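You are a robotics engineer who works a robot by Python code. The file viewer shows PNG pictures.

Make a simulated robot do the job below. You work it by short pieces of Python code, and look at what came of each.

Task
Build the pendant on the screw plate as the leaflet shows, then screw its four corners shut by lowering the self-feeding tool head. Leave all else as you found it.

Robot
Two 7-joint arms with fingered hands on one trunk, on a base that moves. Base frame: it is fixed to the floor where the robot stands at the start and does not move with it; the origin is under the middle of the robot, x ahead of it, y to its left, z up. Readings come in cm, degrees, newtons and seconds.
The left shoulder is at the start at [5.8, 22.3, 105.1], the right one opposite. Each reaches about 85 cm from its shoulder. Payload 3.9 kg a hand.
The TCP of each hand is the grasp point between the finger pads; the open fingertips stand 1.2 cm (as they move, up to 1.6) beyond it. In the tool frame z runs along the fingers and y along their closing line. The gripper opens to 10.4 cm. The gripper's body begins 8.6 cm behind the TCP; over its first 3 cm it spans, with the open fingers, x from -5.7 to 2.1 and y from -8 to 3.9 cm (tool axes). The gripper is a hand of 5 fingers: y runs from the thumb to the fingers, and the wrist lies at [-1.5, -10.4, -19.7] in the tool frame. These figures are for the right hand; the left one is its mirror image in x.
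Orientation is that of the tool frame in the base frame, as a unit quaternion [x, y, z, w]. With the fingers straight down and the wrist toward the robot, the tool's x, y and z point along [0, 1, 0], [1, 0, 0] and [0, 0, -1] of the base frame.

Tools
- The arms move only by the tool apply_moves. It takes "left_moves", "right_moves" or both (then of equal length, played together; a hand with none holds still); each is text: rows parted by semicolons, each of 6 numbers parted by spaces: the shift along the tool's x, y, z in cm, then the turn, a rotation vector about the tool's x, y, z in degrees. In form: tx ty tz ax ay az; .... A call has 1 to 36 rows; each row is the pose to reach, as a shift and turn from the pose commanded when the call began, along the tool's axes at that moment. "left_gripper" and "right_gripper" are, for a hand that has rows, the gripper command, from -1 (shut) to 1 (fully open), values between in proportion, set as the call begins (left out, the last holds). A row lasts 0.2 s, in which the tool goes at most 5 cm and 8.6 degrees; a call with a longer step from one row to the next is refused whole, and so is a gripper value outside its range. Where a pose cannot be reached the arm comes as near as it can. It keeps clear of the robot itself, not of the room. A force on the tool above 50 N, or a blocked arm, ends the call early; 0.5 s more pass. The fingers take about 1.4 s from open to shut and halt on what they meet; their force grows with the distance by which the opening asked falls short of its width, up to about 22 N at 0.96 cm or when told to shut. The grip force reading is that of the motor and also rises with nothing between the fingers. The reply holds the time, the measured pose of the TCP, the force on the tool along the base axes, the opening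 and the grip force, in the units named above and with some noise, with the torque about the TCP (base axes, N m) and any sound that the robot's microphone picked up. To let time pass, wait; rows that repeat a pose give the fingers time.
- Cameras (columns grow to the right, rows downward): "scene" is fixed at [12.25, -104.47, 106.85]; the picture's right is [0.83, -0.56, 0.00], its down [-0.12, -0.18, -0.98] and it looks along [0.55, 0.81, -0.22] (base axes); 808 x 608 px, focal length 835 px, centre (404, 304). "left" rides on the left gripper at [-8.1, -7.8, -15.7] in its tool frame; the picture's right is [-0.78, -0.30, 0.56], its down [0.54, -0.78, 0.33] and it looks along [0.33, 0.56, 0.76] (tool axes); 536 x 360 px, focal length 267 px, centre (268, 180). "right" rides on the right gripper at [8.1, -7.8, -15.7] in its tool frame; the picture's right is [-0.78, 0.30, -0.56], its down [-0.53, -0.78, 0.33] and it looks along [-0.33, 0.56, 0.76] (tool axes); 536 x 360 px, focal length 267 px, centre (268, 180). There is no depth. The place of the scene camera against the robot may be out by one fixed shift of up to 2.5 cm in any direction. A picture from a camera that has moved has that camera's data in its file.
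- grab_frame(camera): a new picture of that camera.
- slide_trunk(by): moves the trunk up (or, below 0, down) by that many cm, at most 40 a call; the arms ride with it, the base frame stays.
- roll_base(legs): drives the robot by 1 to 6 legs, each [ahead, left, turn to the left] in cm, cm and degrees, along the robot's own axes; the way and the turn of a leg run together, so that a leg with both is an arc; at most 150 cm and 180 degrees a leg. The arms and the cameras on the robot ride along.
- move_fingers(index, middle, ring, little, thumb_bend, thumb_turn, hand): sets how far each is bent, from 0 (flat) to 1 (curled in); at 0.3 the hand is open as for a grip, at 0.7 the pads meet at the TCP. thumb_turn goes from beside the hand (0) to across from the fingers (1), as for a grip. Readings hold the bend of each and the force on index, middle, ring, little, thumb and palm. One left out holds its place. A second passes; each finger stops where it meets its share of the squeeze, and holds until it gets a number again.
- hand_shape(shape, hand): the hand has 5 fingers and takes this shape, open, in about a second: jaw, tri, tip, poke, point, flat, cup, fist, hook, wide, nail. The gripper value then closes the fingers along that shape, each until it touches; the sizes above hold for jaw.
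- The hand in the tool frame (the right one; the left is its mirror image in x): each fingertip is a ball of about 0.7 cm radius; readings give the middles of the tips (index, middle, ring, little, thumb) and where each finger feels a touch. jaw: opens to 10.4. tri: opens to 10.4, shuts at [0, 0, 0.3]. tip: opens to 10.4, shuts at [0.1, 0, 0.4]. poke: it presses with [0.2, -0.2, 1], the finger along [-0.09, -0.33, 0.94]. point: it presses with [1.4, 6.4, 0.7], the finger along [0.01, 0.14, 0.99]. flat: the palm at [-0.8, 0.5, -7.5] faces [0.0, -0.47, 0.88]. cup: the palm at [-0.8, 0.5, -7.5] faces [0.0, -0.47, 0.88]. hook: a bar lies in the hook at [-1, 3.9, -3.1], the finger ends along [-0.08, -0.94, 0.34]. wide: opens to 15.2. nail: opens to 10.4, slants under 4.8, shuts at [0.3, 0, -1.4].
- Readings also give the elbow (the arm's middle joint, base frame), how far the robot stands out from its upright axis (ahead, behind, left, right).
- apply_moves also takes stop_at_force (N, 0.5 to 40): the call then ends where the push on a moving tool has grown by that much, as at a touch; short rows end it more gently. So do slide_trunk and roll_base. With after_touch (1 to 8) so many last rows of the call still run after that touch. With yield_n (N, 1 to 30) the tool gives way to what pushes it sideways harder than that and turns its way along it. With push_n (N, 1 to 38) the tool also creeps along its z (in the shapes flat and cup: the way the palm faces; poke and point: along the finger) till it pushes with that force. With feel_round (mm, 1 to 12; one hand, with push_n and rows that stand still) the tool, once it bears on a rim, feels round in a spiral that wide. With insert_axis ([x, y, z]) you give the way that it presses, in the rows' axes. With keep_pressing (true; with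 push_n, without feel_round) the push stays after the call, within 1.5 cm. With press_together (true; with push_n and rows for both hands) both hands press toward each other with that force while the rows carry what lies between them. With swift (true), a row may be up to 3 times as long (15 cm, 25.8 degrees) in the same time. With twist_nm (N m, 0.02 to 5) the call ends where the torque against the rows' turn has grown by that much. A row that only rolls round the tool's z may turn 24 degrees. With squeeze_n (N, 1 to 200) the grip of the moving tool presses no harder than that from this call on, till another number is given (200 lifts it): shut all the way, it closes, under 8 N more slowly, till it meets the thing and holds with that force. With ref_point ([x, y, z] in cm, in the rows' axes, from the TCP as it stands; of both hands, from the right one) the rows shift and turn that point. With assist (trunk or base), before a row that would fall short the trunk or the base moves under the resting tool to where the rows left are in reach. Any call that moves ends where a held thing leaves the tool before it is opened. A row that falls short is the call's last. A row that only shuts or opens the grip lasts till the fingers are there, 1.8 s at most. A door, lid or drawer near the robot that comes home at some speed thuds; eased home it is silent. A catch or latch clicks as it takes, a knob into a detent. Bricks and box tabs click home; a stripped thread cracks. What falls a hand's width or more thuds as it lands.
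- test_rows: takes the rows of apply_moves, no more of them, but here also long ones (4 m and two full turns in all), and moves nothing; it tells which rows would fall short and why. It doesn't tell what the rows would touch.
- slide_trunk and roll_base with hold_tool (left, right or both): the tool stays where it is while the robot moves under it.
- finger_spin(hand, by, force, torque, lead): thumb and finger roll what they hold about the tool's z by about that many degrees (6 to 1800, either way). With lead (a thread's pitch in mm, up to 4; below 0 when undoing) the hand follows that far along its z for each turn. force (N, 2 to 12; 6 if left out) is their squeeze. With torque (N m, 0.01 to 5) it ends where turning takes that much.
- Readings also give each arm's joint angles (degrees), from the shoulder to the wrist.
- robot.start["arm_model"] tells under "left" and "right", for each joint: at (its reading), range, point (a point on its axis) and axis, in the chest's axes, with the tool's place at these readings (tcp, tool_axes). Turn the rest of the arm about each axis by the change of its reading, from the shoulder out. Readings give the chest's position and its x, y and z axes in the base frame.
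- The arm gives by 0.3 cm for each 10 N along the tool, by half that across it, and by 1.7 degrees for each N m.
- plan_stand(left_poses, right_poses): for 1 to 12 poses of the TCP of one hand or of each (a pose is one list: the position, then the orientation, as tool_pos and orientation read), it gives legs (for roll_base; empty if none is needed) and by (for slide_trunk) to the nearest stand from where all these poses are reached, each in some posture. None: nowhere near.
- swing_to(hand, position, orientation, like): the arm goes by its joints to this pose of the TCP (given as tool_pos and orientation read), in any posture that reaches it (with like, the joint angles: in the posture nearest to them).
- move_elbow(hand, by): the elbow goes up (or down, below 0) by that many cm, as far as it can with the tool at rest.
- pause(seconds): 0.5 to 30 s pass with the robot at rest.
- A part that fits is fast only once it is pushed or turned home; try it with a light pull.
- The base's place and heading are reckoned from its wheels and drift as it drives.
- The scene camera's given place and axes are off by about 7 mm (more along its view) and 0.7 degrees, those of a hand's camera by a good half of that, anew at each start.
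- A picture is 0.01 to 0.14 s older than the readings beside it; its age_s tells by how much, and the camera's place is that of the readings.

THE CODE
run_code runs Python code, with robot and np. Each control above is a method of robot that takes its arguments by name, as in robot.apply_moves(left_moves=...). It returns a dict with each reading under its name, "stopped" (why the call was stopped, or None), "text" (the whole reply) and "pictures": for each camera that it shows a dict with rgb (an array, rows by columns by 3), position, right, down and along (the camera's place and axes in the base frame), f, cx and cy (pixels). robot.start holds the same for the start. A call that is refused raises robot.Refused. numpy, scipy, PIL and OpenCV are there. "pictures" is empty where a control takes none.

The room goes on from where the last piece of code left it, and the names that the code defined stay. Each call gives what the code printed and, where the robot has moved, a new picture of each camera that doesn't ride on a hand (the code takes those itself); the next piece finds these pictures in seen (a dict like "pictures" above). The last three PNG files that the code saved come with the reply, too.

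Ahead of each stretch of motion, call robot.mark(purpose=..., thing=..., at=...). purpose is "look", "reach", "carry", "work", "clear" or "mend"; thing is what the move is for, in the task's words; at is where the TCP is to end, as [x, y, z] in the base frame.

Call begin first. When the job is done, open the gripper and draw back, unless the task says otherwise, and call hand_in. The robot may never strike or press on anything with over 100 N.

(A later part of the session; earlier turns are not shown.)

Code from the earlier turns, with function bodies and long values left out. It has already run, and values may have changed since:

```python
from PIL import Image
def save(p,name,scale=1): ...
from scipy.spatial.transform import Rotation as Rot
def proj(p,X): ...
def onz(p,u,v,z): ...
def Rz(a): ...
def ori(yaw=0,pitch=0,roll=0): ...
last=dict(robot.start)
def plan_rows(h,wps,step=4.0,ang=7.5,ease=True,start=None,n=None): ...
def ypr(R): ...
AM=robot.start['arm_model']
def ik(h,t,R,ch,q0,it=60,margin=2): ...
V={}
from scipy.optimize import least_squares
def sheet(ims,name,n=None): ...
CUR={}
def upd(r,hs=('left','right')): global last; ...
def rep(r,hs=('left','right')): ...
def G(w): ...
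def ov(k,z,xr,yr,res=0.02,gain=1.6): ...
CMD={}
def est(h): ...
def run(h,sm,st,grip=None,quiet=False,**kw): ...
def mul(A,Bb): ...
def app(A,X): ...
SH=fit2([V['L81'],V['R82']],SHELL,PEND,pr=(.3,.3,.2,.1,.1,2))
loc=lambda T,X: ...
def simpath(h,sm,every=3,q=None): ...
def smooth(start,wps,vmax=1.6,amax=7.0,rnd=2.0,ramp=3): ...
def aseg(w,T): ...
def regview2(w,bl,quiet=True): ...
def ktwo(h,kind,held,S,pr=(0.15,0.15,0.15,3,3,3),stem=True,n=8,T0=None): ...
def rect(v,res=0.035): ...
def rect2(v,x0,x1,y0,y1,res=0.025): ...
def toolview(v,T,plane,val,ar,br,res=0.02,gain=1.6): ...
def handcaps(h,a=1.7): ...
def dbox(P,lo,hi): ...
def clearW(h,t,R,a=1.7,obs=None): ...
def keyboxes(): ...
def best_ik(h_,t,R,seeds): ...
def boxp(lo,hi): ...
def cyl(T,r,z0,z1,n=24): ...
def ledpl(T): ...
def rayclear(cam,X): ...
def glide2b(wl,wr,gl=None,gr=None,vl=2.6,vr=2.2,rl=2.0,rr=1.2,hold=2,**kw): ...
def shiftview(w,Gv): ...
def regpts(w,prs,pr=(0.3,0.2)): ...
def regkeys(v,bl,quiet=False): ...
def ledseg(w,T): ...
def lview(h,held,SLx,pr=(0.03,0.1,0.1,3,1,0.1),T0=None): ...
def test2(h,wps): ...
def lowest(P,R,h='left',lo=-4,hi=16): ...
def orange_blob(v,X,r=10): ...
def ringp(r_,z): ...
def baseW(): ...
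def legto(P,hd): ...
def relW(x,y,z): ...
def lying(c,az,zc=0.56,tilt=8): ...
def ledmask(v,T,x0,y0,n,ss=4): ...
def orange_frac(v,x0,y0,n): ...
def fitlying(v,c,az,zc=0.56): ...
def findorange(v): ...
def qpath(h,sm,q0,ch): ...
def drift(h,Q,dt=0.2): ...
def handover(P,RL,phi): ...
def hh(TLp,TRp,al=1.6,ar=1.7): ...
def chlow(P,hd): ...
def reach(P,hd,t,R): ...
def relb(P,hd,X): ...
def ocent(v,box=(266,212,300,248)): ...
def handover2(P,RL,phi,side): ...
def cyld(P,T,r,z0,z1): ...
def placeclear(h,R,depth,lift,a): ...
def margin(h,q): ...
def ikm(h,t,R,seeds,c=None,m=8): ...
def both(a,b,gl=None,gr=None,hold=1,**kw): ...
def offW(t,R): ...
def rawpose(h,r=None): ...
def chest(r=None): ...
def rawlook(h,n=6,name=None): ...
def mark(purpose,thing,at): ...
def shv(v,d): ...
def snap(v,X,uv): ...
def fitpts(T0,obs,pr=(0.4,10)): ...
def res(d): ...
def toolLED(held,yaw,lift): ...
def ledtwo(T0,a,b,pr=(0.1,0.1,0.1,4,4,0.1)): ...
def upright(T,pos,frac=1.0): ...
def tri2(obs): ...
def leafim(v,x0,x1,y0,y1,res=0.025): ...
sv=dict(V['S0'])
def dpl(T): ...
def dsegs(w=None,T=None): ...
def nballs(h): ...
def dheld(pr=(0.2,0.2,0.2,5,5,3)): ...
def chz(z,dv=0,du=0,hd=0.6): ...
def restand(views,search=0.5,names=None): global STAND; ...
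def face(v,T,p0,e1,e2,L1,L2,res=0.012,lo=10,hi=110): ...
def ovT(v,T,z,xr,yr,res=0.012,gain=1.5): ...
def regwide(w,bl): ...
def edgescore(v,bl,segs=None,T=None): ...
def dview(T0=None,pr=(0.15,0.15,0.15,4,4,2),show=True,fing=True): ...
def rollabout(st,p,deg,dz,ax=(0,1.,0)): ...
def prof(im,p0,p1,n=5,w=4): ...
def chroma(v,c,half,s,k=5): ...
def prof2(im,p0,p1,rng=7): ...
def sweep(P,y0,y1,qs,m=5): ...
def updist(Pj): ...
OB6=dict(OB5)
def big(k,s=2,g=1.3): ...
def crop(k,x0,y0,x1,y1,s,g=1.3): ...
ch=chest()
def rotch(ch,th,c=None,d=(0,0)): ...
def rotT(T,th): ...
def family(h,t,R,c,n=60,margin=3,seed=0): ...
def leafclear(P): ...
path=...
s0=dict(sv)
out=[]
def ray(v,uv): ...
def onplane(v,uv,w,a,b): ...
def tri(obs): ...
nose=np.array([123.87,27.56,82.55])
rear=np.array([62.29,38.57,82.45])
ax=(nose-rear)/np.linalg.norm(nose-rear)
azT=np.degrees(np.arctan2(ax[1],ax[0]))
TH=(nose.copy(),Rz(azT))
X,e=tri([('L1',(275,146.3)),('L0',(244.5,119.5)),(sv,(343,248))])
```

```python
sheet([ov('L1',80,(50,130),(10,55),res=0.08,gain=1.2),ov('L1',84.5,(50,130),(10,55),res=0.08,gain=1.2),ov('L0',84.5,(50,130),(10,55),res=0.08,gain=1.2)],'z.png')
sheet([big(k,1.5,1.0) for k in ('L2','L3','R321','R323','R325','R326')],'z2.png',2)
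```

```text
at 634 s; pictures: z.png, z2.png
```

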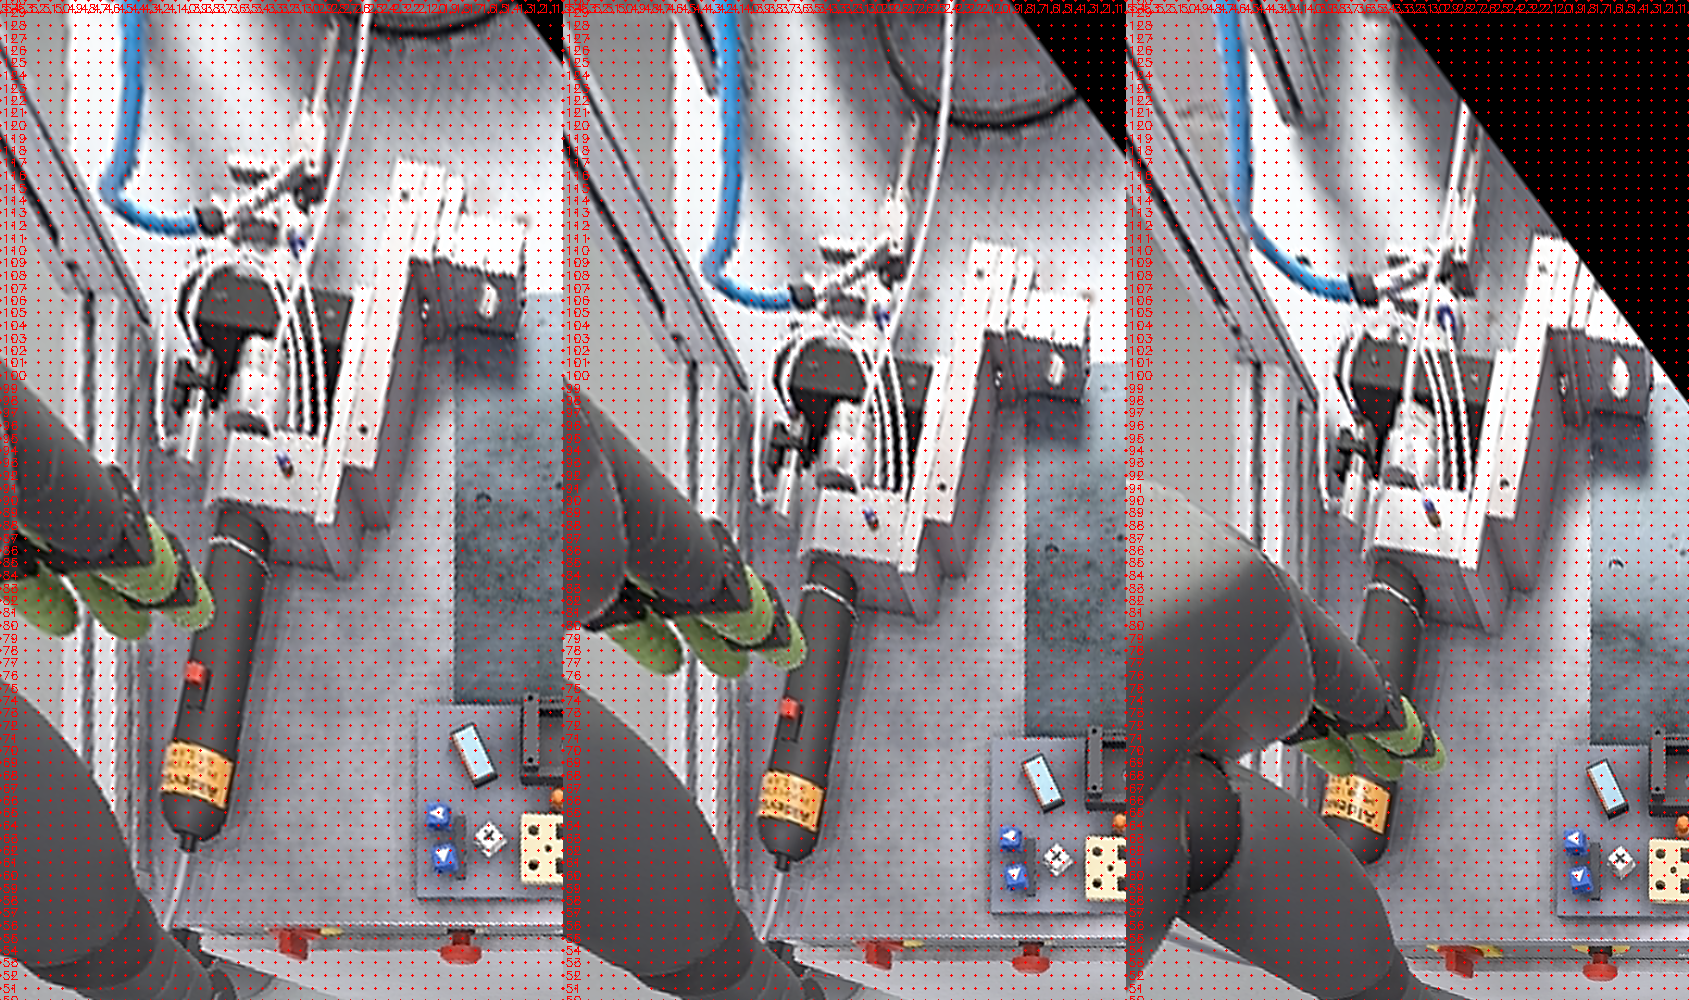

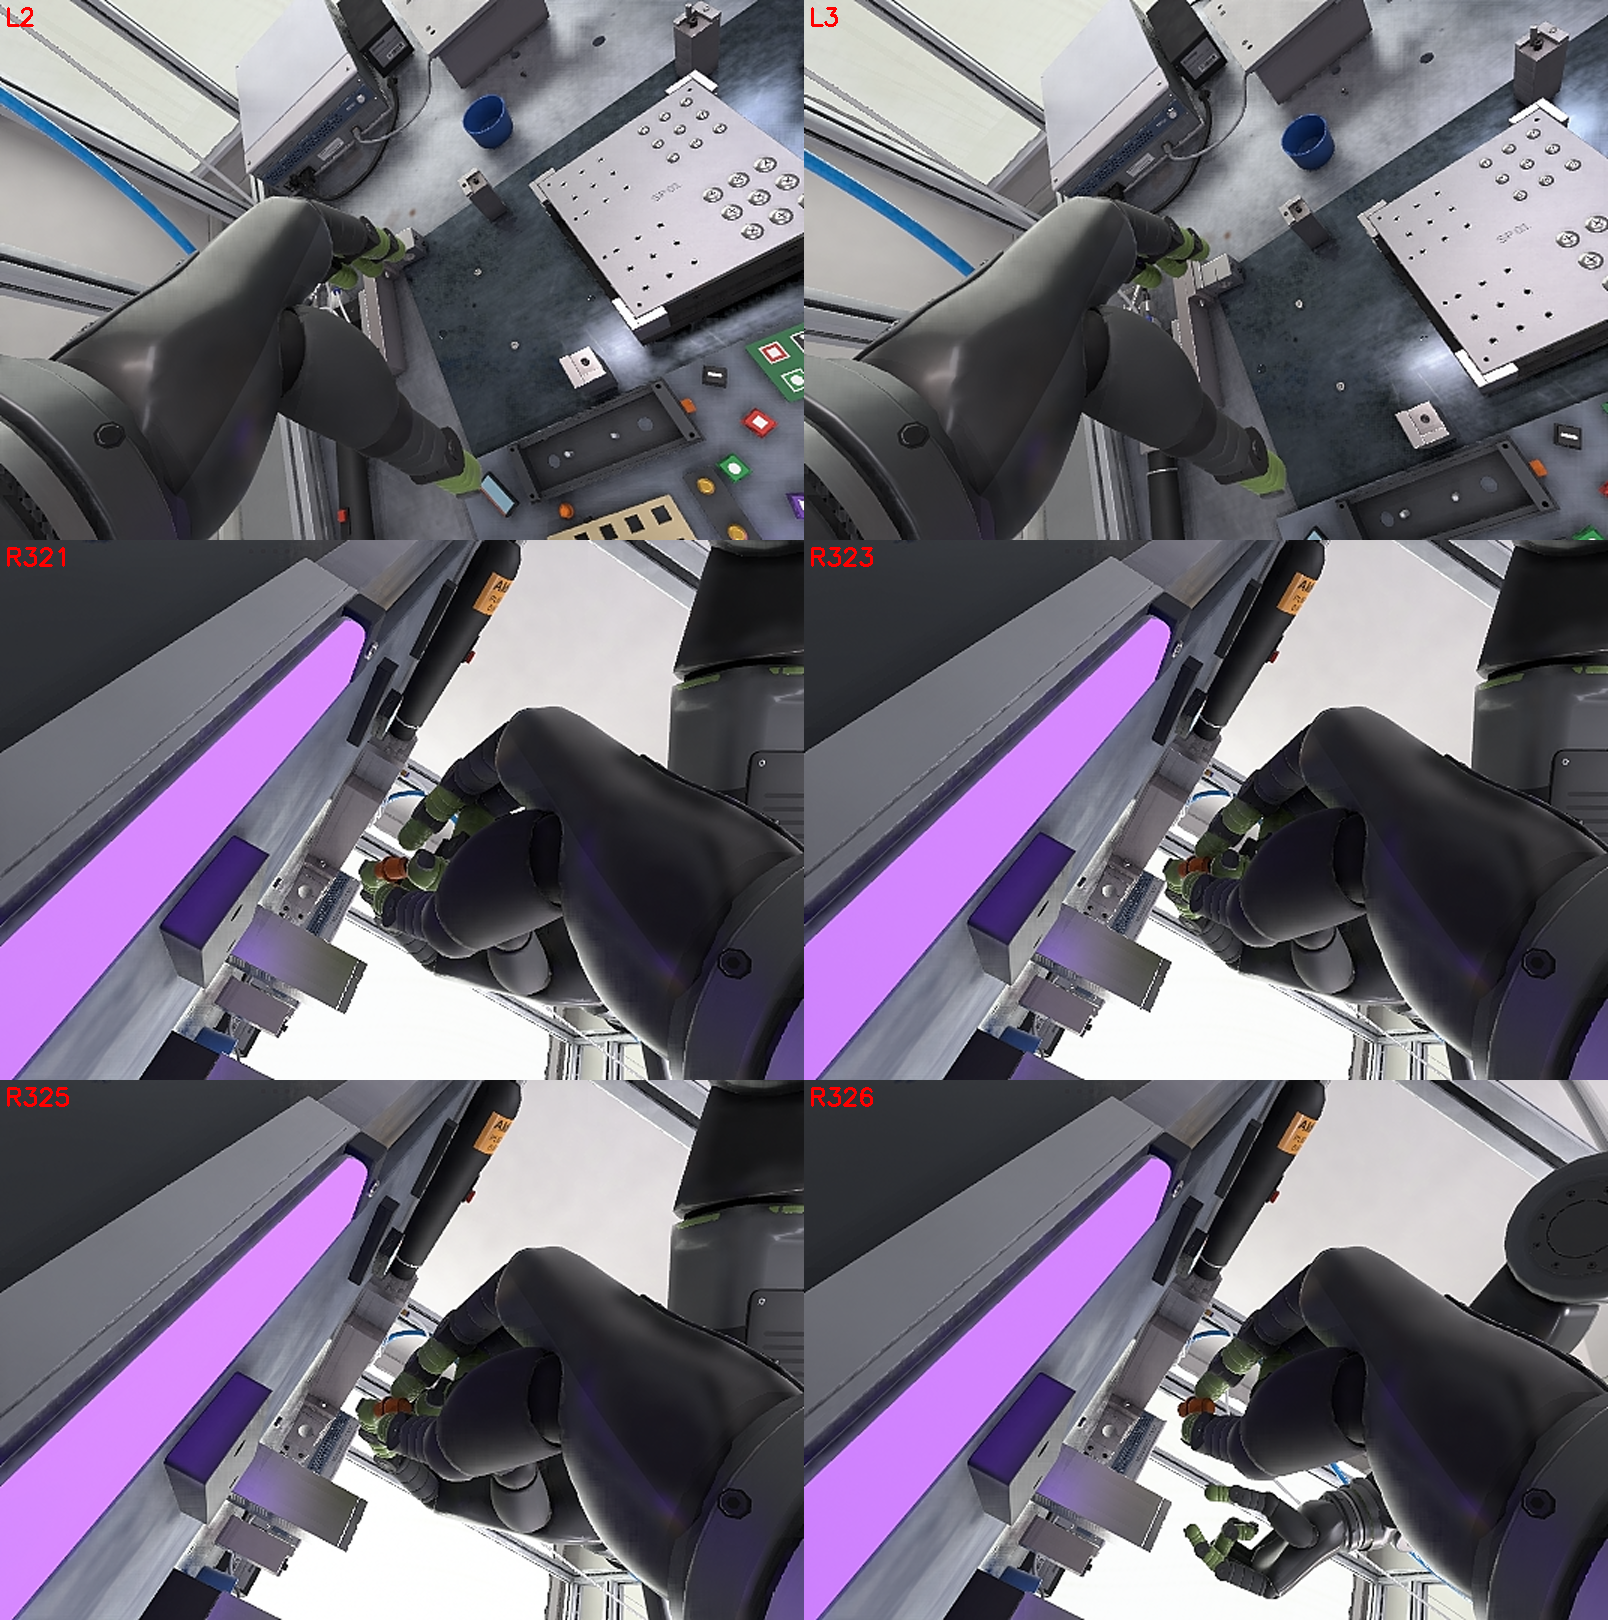

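```python
def standch(u,v,hd,z=117.4):
    cx=np.interp(z,[84.6,105.7,117.4],[12,1.97,-1.2]);pt=np.interp(z,[84.6,105.7,117.4],[30.7,9.67,2.4])
    return np.r_[np.array([u,v])+Rz(hd)[:2,:2]@[cx,0],z],Rz(hd)@Rot.from_euler('y',pt,degrees=True).as_matrix()
print(standch(26.3,-7.9,-15.8),chest())
Ry=lambda a:Rot.from_euler('y',a,degrees=True).as_matrix();Rx=lambda a:Rot.from_euler('x',a,degrees=True).as_matrix()
gR=(np.array([-45.5,0,-0.7]),ori(90))   # hand in TH
def THpose(tip,az,th,spin): return (np.array(tip,float),Rz(az)@Ry(th)@Rx(spin))
def liftpath(spinF=125,tipF=(104,26)):
    out=[]
    for th in np.arange(0,91,5):
        s=th/90;sp=np.interp(th,[20,90],[0,spinF])
        tip=np.r_[nose[:2]+(np.array(tipF)-nose[:2])*np.interp(th,[10,80],[0,1]),np.interp(th,[0,12,75,90],[82.5,80.4,80.4,84])]
        out.append(THpose(tip,azT,th,sp))
    return out
cornersW=[app(SH,[a_,b_,3.05]) for a_,b_ in ((8,2.3),(8,-2.3),(-8,-2.3),(-8,2.3))]
def evalstand(u,v,hd,spinF=125,z=117.4,verbose=False):
    c_=standch(u,v,hd,z);res={}
    q=np.array([35,40,-64,130,11,-96,72.]);em=0;mn=99
    for p,Q in plan_rows('right',path,3,8,start=(np.array([61.1,-19.5,82.3]),ori(0))):
        q,e,P=ik('right',p,Q,c_,q,margin=3);em=max(em,e);mn=min(mn,*leafclear(P))
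    res['cover']=(round(em,1),mn)
    T0=mul(TH,gR);em=0
    for p,Q in plan_rows('right',[(np.array([82,10,100]),ori(85)),(T0[0]+[0,0,8],T0[1]),T0],3,8,start=path[-1]): q,e,P=ik('right',p,Q,c_,q,margin=3)
    res['pick']=(round(e,1),np.round(q),np.round(P[3]))
    Ts=liftpath(spinF);Ts+=[(np.array([100,15,98.]),Ts[-1][1]),(np.array([95,0,98.]),Ts[-1][1])]+[(c,Ts[-1][1]) for c in cornersW]
    for T_ in Ts:
        p,Q=mul(T_,gR);q,e,P=ik('right',p,Q,c_,q,margin=3);em=max(em,e)
        if verbose: print(np.round(T_[0]),np.round(p),np.round(q),round(e,1),np.round(P[3]),np.round(P[5]))
    res['lift']=(round(em,1),np.round(q));return res
for v_ in (10,15,20,25):
    for hd in (0,10,20): print(v_,hd,evalstand(26.3,v_,hd))
```

```text
(array([ 25.15,  -7.57, 117.4 ]), array([[ 0.96,  0.27,  0.04],
       [-0.27,  0.96, -0.01],
       [-0.04,  0.  ,  1.  ]])) (array([ 25.18,  -7.41, 117.38]), array([[ 0.96,  0.27,  0.04],
       [-0.27,  0.96, -0.01],
       [-0.04, -0.  ,  1.  ]]))
10 0 {'cover': (np.float64(0.0), 10.4), 'pick': (np.float64(2.1), array([ 72., -20., -83.,  31.,  89., -46., -37.]), array([ 58.,   1., 109.])), 'lift': (np.float64(4.2), array([  72.,  -20.,    7.,  122.,  161.,  101., -107.]))}
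10 10 {'cover': (np.float64(0.6), 9.0), 'pick': (np.float64(0.0), array([ 63., -12., -55.,  39.,  60., -58., -33.]), array([ 59.,   2., 103.])), 'lift': (np.float64(0.0), array([  70.,    5.,   11.,  128.,    7., -107.,   84.]))}
10 20 {'cover': (np.float64(2.2), 12.5), 'pick': (np.float64(20.3), array([-63., 144.,  47., 104., -66.,  15., 169.]), array([ 66., -18., 127.])), 'lift': (np.float64(20.3), array([ 28., 144., -22., 131., 161.,  26.,  66.]))}
15 0 {'cover': (np.float64(0.0), 11.5), 'pick': (np.float64(0.0), array([ 66., -17., -64.,  34.,  72., -57., -41.]), array([ 57.,   4., 105.])), 'lift': (np.float64(4.2), array([  80.,  -20.,   20.,  119.,  161.,  106., -119.]))}
15 10 {'cover': (np.float64(0.5), 12.5), 'pick': (np.float64(22.7), array([-63., 144.,  51., 109., -71.,  16., 169.]), array([ 61., -20., 127.])), 'lift': (np.float64(22.7), array([ 18., 144., -11., 125., 161.,  23.,  70.]))}
15 20 {'cover': (np.float64(0.0), 12.5), 'pick': (np.float64(16.5), array([-63., 144.,  45., 104., -67.,  15., 169.]), array([ 66., -14., 127.])), 'lift': (np.float64(16.6), array([ 35., 144., -28., 129., 161.,  21.,  64.]))}
20 0 {'cover': (np.float64(0.0), 12.3), 'pick': (np.float64(0.0), array([ 61.,  -8., -59.,  50.,  66., -62., -38.]), array([ 57.,   4., 102.])), 'lift': (np.float64(0.0), array([ 68.,  13.,  13., 118.,  25., -97.,  86.]))}
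20 10 {'cover': (np.float64(0.7), 12.5), 'pick': (np.float64(19.1), array([-63., 144.,  47., 109., -73.,  14., 169.]), array([ 61., -15., 127.])), 'lift': (np.float64(19.1), array([ 22., 144., -17., 123., 161.,  19.,  69.]))}
20 20 {'cover': (np.float64(0.0), 12.5), 'pick': (np.float64(13.1), array([-63., 144.,  41., 104., -68.,  13., 169.]), array([ 66.,  -9., 127.])), 'lift': (np.float64(13.1), array([ 40., 144., -34., 126., 161.,  14.,  62.]))}
25 0 {'cover': (np.float64(5.9), 12.5), 'pick': (np.float64(21.5), array([-63., 144.,  50., 110., 119., -16., -27.]), array([ 54., -15., 127.])), 'lift': (np.float64(21.5), array([  9., 138.,  -3., 114., 161.,  15.,  66.]))}
25 10 {'cover': (np.float64(1.4), 12.5), 'pick': (np.float64(15.6), array([-63., 144.,  44., 107., -63.,  14., 158.]), array([ 61., -10., 127.])), 'lift': (np.float64(15.6), array([ 26., 141., -22., 119., 158.,  13.,  69.]))}
25 20 {'cover': (np.float64(0.0), 12.5), 'pick': (np.float64(0.0), array([  48.,   27.,  -49.,   84., -117.,   66.,  158.]), array([62.,  0., 97.])), 'lift': (np.float64(0.0), array([114., 106., -64., 123.,  66., -53., 124.]))}
at 634 s; pictures: none, as the robot has not moved
```

```python
print(evalstand(26.3,20,0,verbose=True))
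print(evalstand(26.3,19,2,spinF=100))
print(AM['right']['range'])
c_=standch(26.3,20,0)
for nm,(p,Q) in (('coverpick',(np.array([61.1,-19.5,82.3]),ori(0))),('place',(np.array([86.3,-9.8,91.8]),ori(90))),('pick',mul(TH,gR))):
    print(nm)
    for q,P in family('right',p,Q,c_,n=60):
        if q[5]<0: print(np.round(q),np.round(P[3]),np.round(P[5]))
```

```text
[124.  28.  82.] [79. 36. 82.] [ 61.  -8. -59.  49.  66. -62. -38.] 0.0 [ 57.   4. 102.] [ 79.  25. 102.]
[124.  28.  82.] [79. 36. 85.] [ 65.  -9. -56.  46.  70. -67. -38.] 0.0 [ 58.   5. 103.] [ 81.  25. 104.]
[124.  28.  81.] [80. 35. 88.] [ 69. -11. -53.  39.  75. -72. -40.] 0.0 [ 59.   6. 106.] [ 83.  24. 107.]
[122.  27.  80.] [79. 35. 92.] [ 72. -12. -51.  37.  78. -78. -38.] 0.0 [ 59.   6. 108.] [ 84.  24. 110.]
[121.  27.  80.] [79. 35. 95.] [ 77. -13. -48.  33.  81. -83. -37.] 0.0 [ 60.   7. 110.] [ 85.  23. 113.]
[120.  27.  80.] [79. 35. 99.] [ 74.  -9. -43.  41.  86. -82. -32.] 0.0 [ 60.   4. 109.] [ 85.  20. 115.]
[118.  27.  80.] [ 79.  34. 103.] [ 72.  -6. -38.  46.  89. -80. -27.] 0.0 [ 60.   2. 108.] [ 85.  17. 115.]
[117.  27.  80.] [ 80.  34. 106.] [ 70.  -4. -33.  51.  92. -77. -22.] 0.0 [ 60.   1. 106.] [ 85.  14. 116.]
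[115.  27.  80.] [ 81.  33. 109.] [ 67.  -2. -29.  55.  94. -72. -17.] 0.0 [ 59.   0. 105.] [ 85.  12. 116.]
[114.  27.  80.] [ 82.  33. 112.] [ 65.  -1. -26.  60.  95. -66. -11.] 0.0 [ 59.  -1. 104.] [ 84.  11. 116.]
[113.  27.  80.] [ 84.  32. 115.] [ 62.  -1. -24.  64.  94. -59.  -5.] 0.0 [ 58.  -1. 103.] [ 83.  10. 116.]
[111.  27.  80.] [ 85.  32. 117.] [ 60.  -1. -22.  68.  91. -51.   3.] 0.0 [ 58.  -1. 102.] [ 82.  10. 116.]
[110.  26.  80.] [ 87.  31. 120.] [ 59.  -1. -22.  72.  85. -43.  14.] 0.0 [ 57.  -1. 101.] [ 81.  10. 117.]
[108.  26.  80.] [ 89.  30. 122.] [ 59.  -1. -23.  74.  73. -34.  29.] 0.0 [ 57.  -1. 101.] [ 80.  11. 117.]
[107.  26.  80.] [ 92.  30. 123.] [ 59.  -3. -23.  76.  54. -30.  49.] 0.0 [ 57.   0. 101.] [ 79.  12. 118.]
[105.  26.  80.] [ 94.  29. 124.] [ 59.  -9. -17.  76.  32. -32.  64.] 0.0 [ 57.   4. 101.] [ 79.  13. 120.]
[104.  26.  82.] [ 97.  28. 126.] [ 61. -17.  -9.  73.  12. -36.  74.] 0.0 [ 57.   8. 103.] [ 79.  15. 122.]
[104.  26.  83.] [101.  27. 128.] [ 69. -20.  -7.  63.  -7. -36.  92.] 0.0 [ 58.   9. 107.] [ 81.  17. 125.]
[104.  26.  84.] [104.  26. 130.] [ 80. -20.  -9.  46. -22. -38. 113.] 0.0 [ 59.   9. 113.] [ 83.  20. 128.]
[100.  15.  98.] [100.  15. 144.] [ 90. -11.  -4.  58.  -4. -56.  96.] 0.0 [ 61.   4. 118.] [ 79.   9. 142.]
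[95.  0. 98.] [ 95.   0. 144.] [ 84.   2.   4.  78.  11. -70.  83.] 0.0 [ 62.  -4. 115.] [ 74.  -6. 142.]
[94. -7. 92.] [ 95.  -7. 138.] [ 75.   9.  10.  84.  21. -70.  76.] 0.0 [ 60.  -8. 109.] [ 73. -13. 136.]
[ 94. -12.  92.] [ 95. -12. 138.] [ 76.  13.  13.  80.  26. -70.  71.] 0.0 [ 60. -10. 110.] [ 73. -18. 136.]
[ 78. -12.  92.] [ 79. -12. 138.] [ 68.  17.  19. 114.  30. -96.  81.] 0.0 [ 58. -12. 106.] [ 57. -18. 136.]
[78. -7. 92.] [ 79.  -7. 138.] [ 68.  13.  13. 118.  25. -97.  86.] 0.0 [ 59. -10. 106.] [ 57. -13. 136.]
{'cover': (np.float64(0.0), 12.3), 'pick': (np.float64(0.0), array([ 61.,  -8., -59.,  50.,  66., -62., -38.]), array([ 57.,   4., 102.])), 'lift': (np.float64(0.0), array([ 68.,  13.,  13., 118.,  25., -97.,  86.]))}
{'cover': (np.float64(0.0), 12.0), 'pick': (np.float64(0.0), array([ 60.,  -7., -55.,  51.,  62., -63., -37.]), array([ 57.,   4., 101.])), 'lift': (np.float64(0.0), array([ 64.,  38.,   7., 105.,  69., -78.,  87.]))}
[[-66.0, 170.0], [-23.0, 147.0], [-147.0, 147.0], [2.0, 144.0], [-164.0, 164.0], [-115.0, 115.0], [-172.0, 172.0]]
coverpick
[  6.   0.  42. 125.  22. -99. -33.] [33. -4. 85.] [ 51. -21. 102.]
[ -4.  13.  34. 125.  31. -91. -18.] [ 27. -11.  86.] [ 51. -21. 102.]
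[  17.   -9.   52.  125.   12. -104.  -48.] [38.  2. 86.] [ 51. -21. 102.]
[  36.  -20.   69.  125.   -3. -106.  -72.] [47.  7. 91.] [ 51. -21. 102.]
[-17.  37.  23. 125.  41. -74.   6.] [ 22. -22.  92.] [ 51. -21. 102.]
[-60.  82.  32. 125.  37. -40.  53.] [ 27. -35. 114.] [ 51. -21. 102.]
[ 20.  95. -54. 125.  29. -34.  68.] [ 30. -35. 119.] [ 51. -21. 102.]
[  2.  97. -38. 125.  27. -33.  73.] [ 31. -35. 120.] [ 51. -21. 102.]
[-11. 100. -28. 125.  23. -31.  79.] [ 32. -35. 121.] [ 51. -21. 102.]
[-27. 109. -18. 125.  10. -28.  99.] [ 35. -33. 125.] [ 51. -21. 102.]
[-46. 140. -22. 125. -33. -37. 166.] [ 49. -24. 132.] [ 51. -21. 102.]
place
[  72.   15.   10.   31.   33. -109.  -98.] [ 59. -11. 108.] [ 88. -20. 112.]
[  72.   21.  -14.   31.   58. -104.  -93.] [ 58. -14. 108.] [ 88. -20. 112.]
[ 75.  27. -39.  31.  82. -98. -91.] [ 58. -16. 110.] [ 88. -20. 112.]
[ 81.  31. -67.  31. 107. -91. -92.] [ 58. -17. 112.] [ 88. -20. 112.]
[  85.    2.   85.   31.  -50. -106. -119.] [ 61.  -6. 114.] [ 88. -20. 112.]
pick
[ 50. -20. -23.  50.  33. -76. -50.] [53. 10. 98.] [ 79.  25. 102.]
[ 54. -14. -39.  50.  47. -71. -44.] [55.  7. 99.] [ 79.  25. 102.]
[ 59.  -9. -53.  50.  61. -65. -39.] [ 56.   5. 101.] [ 79.  25. 102.]
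[ 71.  -4. -81.  50.  87. -51. -35.] [ 59.   2. 106.] [ 79.  25. 102.]
[  82.   -5. -105.   50.  114.  -40.  -38.] [ 61.   2. 111.] [ 79.  25. 102.]
[  94.  -12. -135.   50.  161.  -30.  -57.] [ 61.   6. 117.] [ 79.  25. 102.]
at 634 s; pictures: none, as the robot has not moved
```

```python
def camview(h,T):
    v=V['L315'] if h=='left' else V['R335'];t,R=v['tool'];w=dict(v)
    w['position']=T[0]+T[1]@R.T@(v['position']-t)
    for k in ('right','down','along'): w[k]=T[1]@R.T@v[k]
    return w
c_=standch(26.3,-4,-3.8);pts=[app(SH,[a_,b_,3]) for a_ in (-8.7,0,8.7) for b_ in (3,-3)]
for P_,yw,pt in (([88,5,100],-80,0),([86,6,101],-70,0),([88,4,100],-70,0),([84,6,100],-60,0),([90,3,99],-80,10),([88,3,99],-65,10)):
    TL=(np.array(P_,float),ori(yw,pt));w=camview('left',TL);q=np.array(last['left_joint angles']);em=0;mn=99
    st=est('left')
    for p,Q in plan_rows('left',[(st[0]+[0,0,4],st[1]),rotT((TL[0]-[0,3.9,0],TL[1]),-12)],1,4,start=st): q,e,P=ik('left',p,Q,ch,q)
    q,e,P=ik('left',TL[0],TL[1],c_,q)
    print(P_,yw,np.round([proj(w,X) for X in pts]).tolist(),np.round(q),round(e,2),np.round(P[3]),round(updist(P),1),hh(TL,(np.array([86.3,-9.8,92]),ori(90)),1.5,4.5))
```

```text
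[88, 5, 100] -80 [[388.0, 105.0], [368.0, 66.0], [311.0, 145.0], [300.0, 107.0], [251.0, 176.0], [245.0, 139.0]] [ 101.   28. -103.   57.  132.  -63.  -57.] 0.0 [ 61.  30. 121.] 10.9 (7.43, 0, 2)
[86, 6, 101] -70 [[394.0, 115.0], [382.0, 71.0], [315.0, 142.0], [311.0, 101.0], [255.0, 162.0], [255.0, 125.0]] [ 106.   35. -108.   71.  127.  -54.  -41.] 0.0 [ 59.  33. 123.] 7.2 (8.78, 0, 0)
[88, 4, 100] -70 [[419.0, 119.0], [405.0, 70.0], [329.0, 148.0], [324.0, 103.0], [263.0, 169.0], [263.0, 129.0]] [ 104.   29. -107.   64.  128.  -54.  -43.] 0.0 [ 60.  31. 122.] 10.0 (6.67, 0, 2)
[84, 6, 100] -60 [[396.0, 120.0], [395.0, 69.0], [313.0, 136.0], [317.0, 92.0], [253.0, 147.0], [259.0, 108.0]] [ 111.   38. -115.   83.  120.  -44.  -23.] 0.0 [ 57.  35. 125.] 5.3 (8.54, 0, 0)
[90, 3, 99] -80 [[427.0, 120.0], [403.0, 82.0], [339.0, 162.0], [328.0, 124.0], [273.0, 194.0], [270.0, 157.0]] [ 95.  26. -97.  51. 137. -61. -65.] 0.0 [ 61.  29. 118.] 11.6 (6.27, 0, 3)
[88, 3, 99] -65 [[445.0, 143.0], [434.0, 91.0], [345.0, 166.0], [346.0, 121.0], [277.0, 181.0], [283.0, 142.0]] [ 101.   35. -106.   73.  129.  -41.  -40.] 0.0 [ 59.  34. 121.] 6.9 (6.13, 0, 2)
at 634 s; pictures: none, as the robot has not moved
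```

```python
TLc=(np.array([89.,3,99]),ori(-76,4));pre=rotT(TLc,-12);print(pre[0],ypr(pre[1]))
mark('clear','display',pre[0])
st=est('left');r=run('left',[st]*2,st,G(4.75),squeeze_n=5);print(last['left_fingertips'])
stL=est('left');stR=est('right')
smL=smooth(stL,[(stL[0]+[0,0,3.5],stL[1]),pre],vmax=1.2,amax=5,rnd=1.2)
smR=smooth(stR,[(np.array([70,-19.5,94.5]),ori(15)),(np.array([61.6,-19.3,88]),ori(0))],vmax=2,amax=6,rnd=2.5)
print(len(smL),len(smR));simpath('right',smR,4)
for p,Q in smR[::3]: print({k:v for k,v in clearW('right',p,Q,1.2,OB6).items() if v[0]<3})
```

```text
[ 89.9  -10.27  99.  ] [-88.   4.   0.]
left t=635.1 [92.62 -9.57 90.46] ypr [-90.53   0.29  -2.05] F [-0.94  0.15  0.3 ] T [ 0.02 -0.01  0.01] w 4.69 g 0.1 ff [0.1, 0.1, 0.0, 0.1, 0.1, 0.1] q [88.7, 19.5, -101.0, 32.5, 135.0, -67.4, -72.1] elb [ 67.14  13.15 115.07]
  >> left_mean force [-0.23, 0.19, -0.21]
[[-0.06, 3.1, -1.42], [0.99, -0.42, -4.84], [2.5, -0.52, -5.7], [3.7, -0.85, -6.35], [-0.08, -3.07, -1.42]]
10 13
0 [ 79.4 -19.2  96.4] [ 67.  13. -54.  85.  56. -78.   7.] 0.01 elb [ 50. -44. 105.] [22.0, 12.0, 9.4]
4 [ 72.6 -19.4  95. ] [ 61.  19. -56. 107.  44. -86.  32.] 0.0 elb [ 47. -46. 102.] [23.1, 17.3, 13.7]
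8 [ 66.1 -19.4  91.5] [ 53.  22. -60. 121.  31. -95.  50.] 0.0 elb [ 44. -47.  98.] [23.9, 21.4, 17.8]
12 [ 61.6 -19.3  88. ] [  46.   23.  -65.  128.   21. -100.   60.] 0.01 elb [ 41. -47.  96.] [24.8, 23.3, 20.2]
{}
{}
{}
{}
{}
at 635 s; pictures: scene
```

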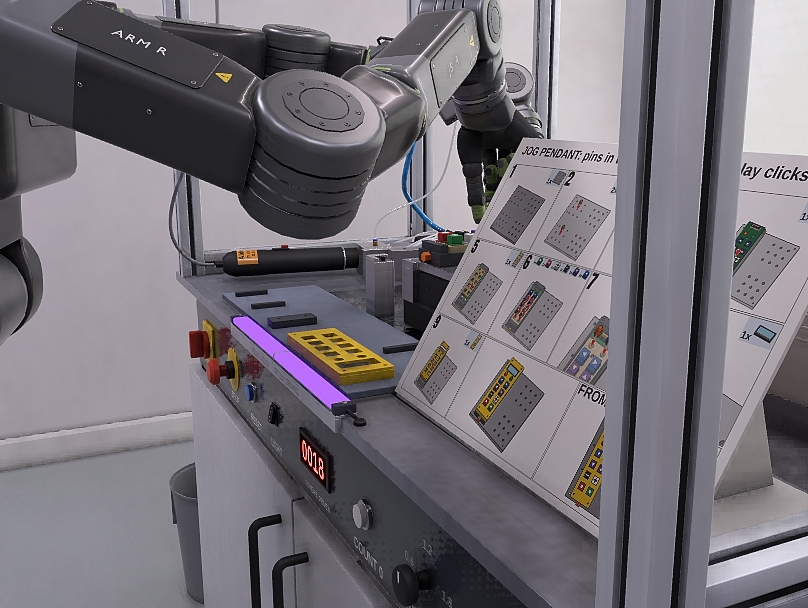

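```python
mark('reach','yellow cover',[61.1,-19.1,82.3])
r=both(smL,smR,gr=G(7.6),hold=0)
T,a,b=None,None,None
vl=rawlook('left',8,'l.png');vr=rawlook('right',8,'r.png')
```

```text
left t=638.2 [ 89.68 -10.43  98.86] ypr [-87.77   3.44  -0.01] F [-0.24  0.87 -0.2 ] T [ 0.   -0.03  0.04] w 4.69 g 0.0 ff [0.0, 0.0, 0.1, 0.1, 0.0, 0.0] q [98.4, 31.3, -101.7, 58.4, 131.8, -59.4, -56.4] elb [ 66.19  19.45 119.95]
right t=638.2 [ 61.38 -19.39  87.95] ypr [0.12 0.24 0.1 ] F [-0.3  -1.26  0.9 ] T [ 0.02  0.01 -0.03] w 7.8 g 0.0 ff [0.0, 0.0, 0.0, 0.0, 0.1, 0.1] q [45.2, 23.5, -65.1, 128.9, 19.7, -100.1, 60.1] elb [ 39.87 -47.08  95.39]
at 638 s; pictures: scene, l.png, r.png
```

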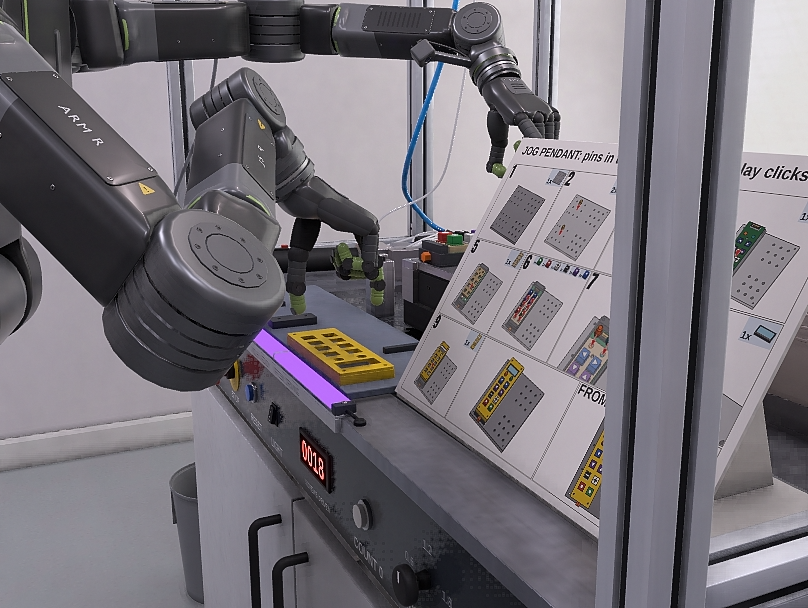

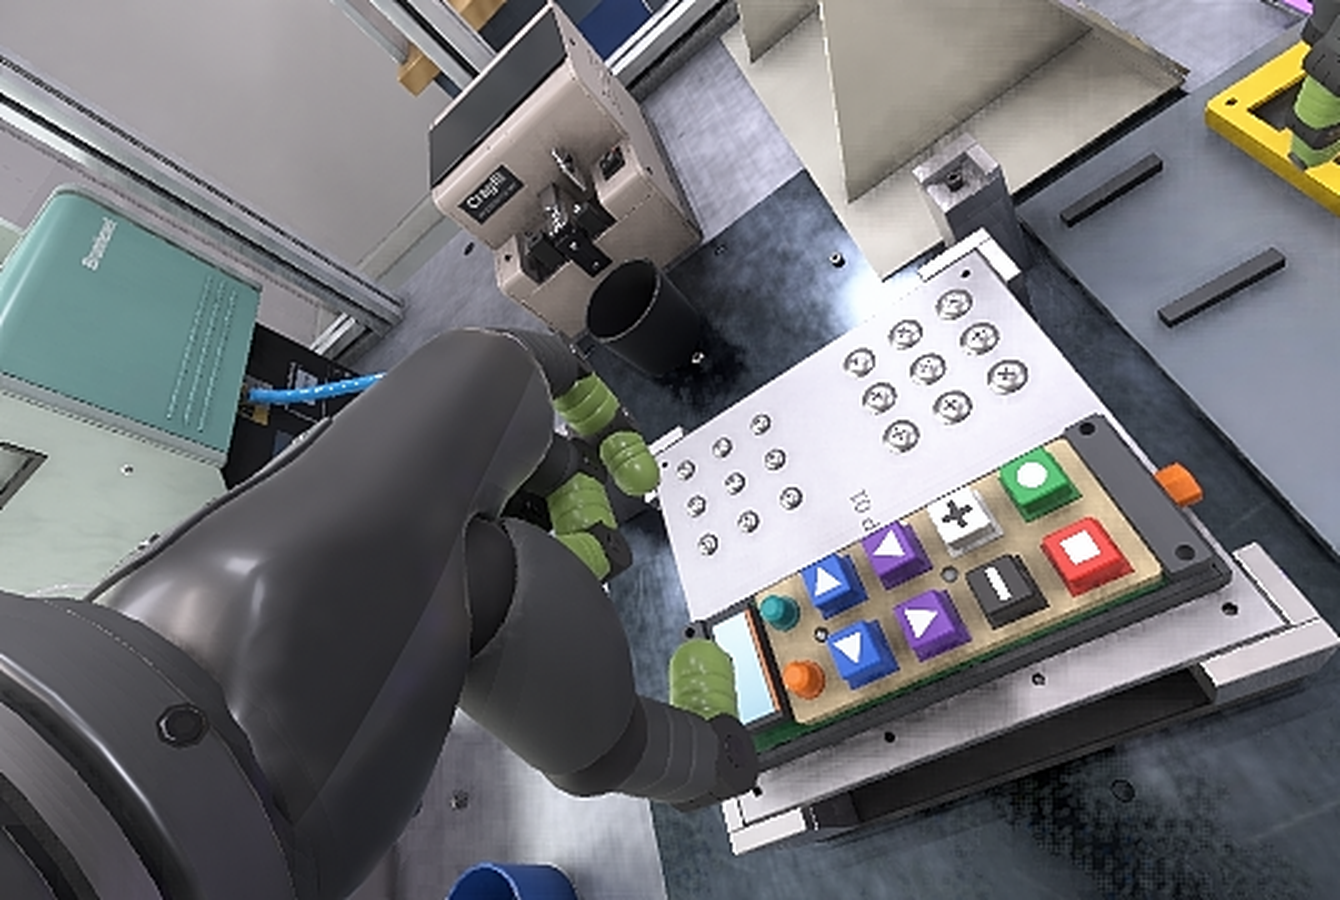

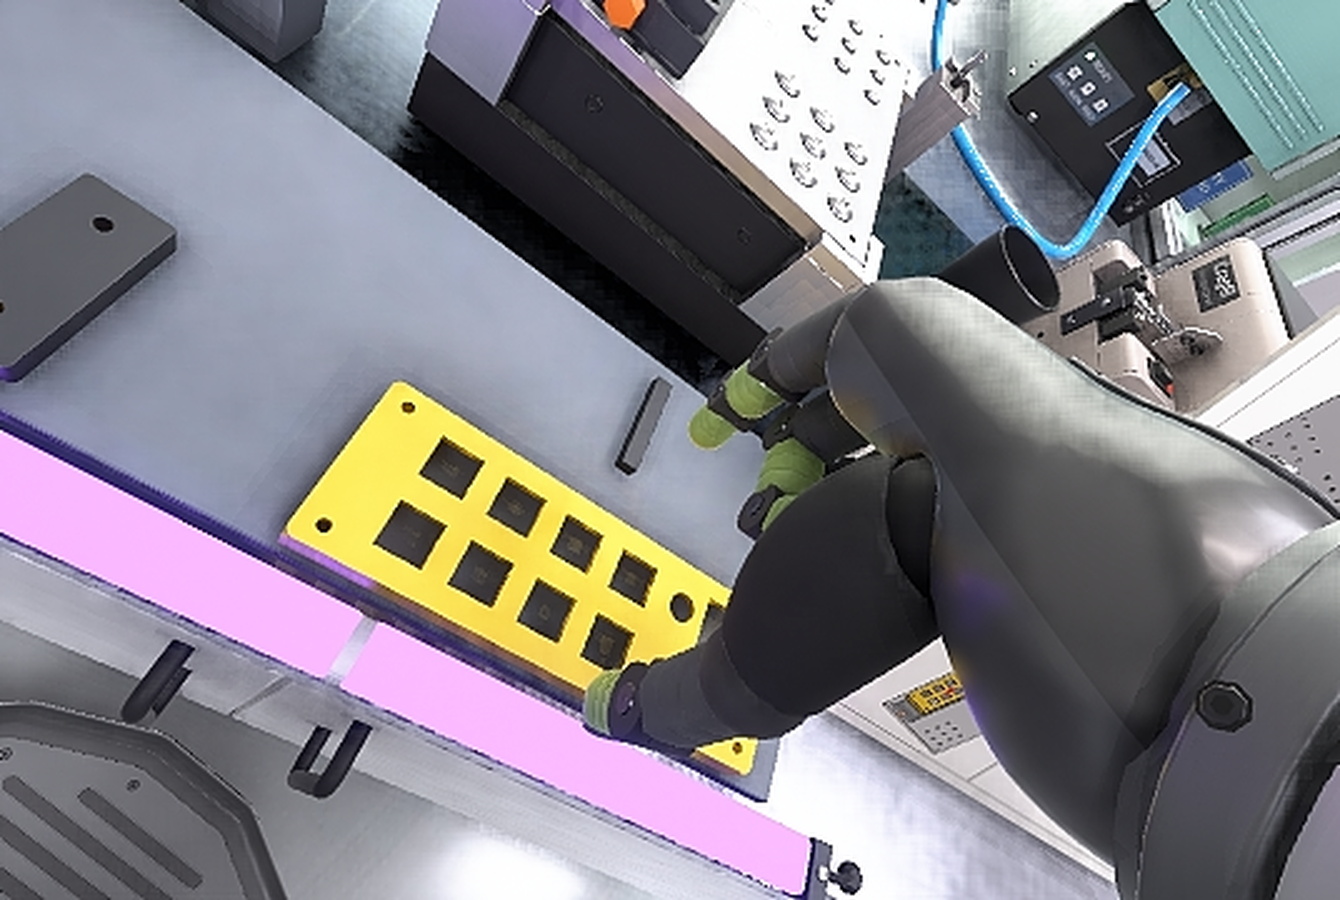

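```python
vr_pre=vr;vl_pre=vl
r=upd(robot.roll_base(legs=[[0,0,12]],hold_tool='right'));rep(r);CMD.clear()
vl=rawlook('left',8,'l.png');vr=rawlook('right',8,'r.png')
restand([vl,vr]);ch=chest();print(baseW(),ch[0],CUR['left'][0],CUR['right'][0])
```

```text
left t=640.5 [88.62  3.43 98.79] ypr [-75.28   3.45   0.07] F [ 0.1   0.02 -0.2 ] T [-0.02  0.01  0.02] w 4.69 g 0.1 ff [0.0, 0.0, 0.0, 0.0, 0.0, 0.0] q [98.4, 31.3, -101.7, 58.3, 131.8, -59.4, -56.4] elb [ 59.28  27.86 120.28]
right t=640.5 [ 61.48 -19.11  87.92] ypr [0.69 0.21 0.42] F [-0.57  0.41  0.  ] T [0.02 0.03 0.04] w 7.8 g 0.0 ff [0.0, 0.0, 0.0, 0.0, 0.0, 0.0] q [39.6, 33.4, -59.7, 137.1, 18.0, -104.4, 66.5] elb [ 44.2  -47.56  95.44]
[ 0.56  0.06 -0.19] [('lpa', 1.3), ('lpb', 1.6), ('lpc', 0.9), ('lpd', 0.9), ('lpe', 1.0), ('lpf', 0.9), ('lsh0', 1.9), ('lsh1', 2.0), ('rpb', 1.1), ('rpd', 1.2), ('ry1', 2.0), ('ry2', 2.4), ('ry4', 0.9), ('rhA', 2.6)]
(array([26.19, -7.8 ]), -3.3000000000000007) [ 25.06  -7.72 117.44] [88.74  3.05 98.87] [ 61.67 -19.23  87.94]
at 641 s; pictures: scene, l.png, r.png
```

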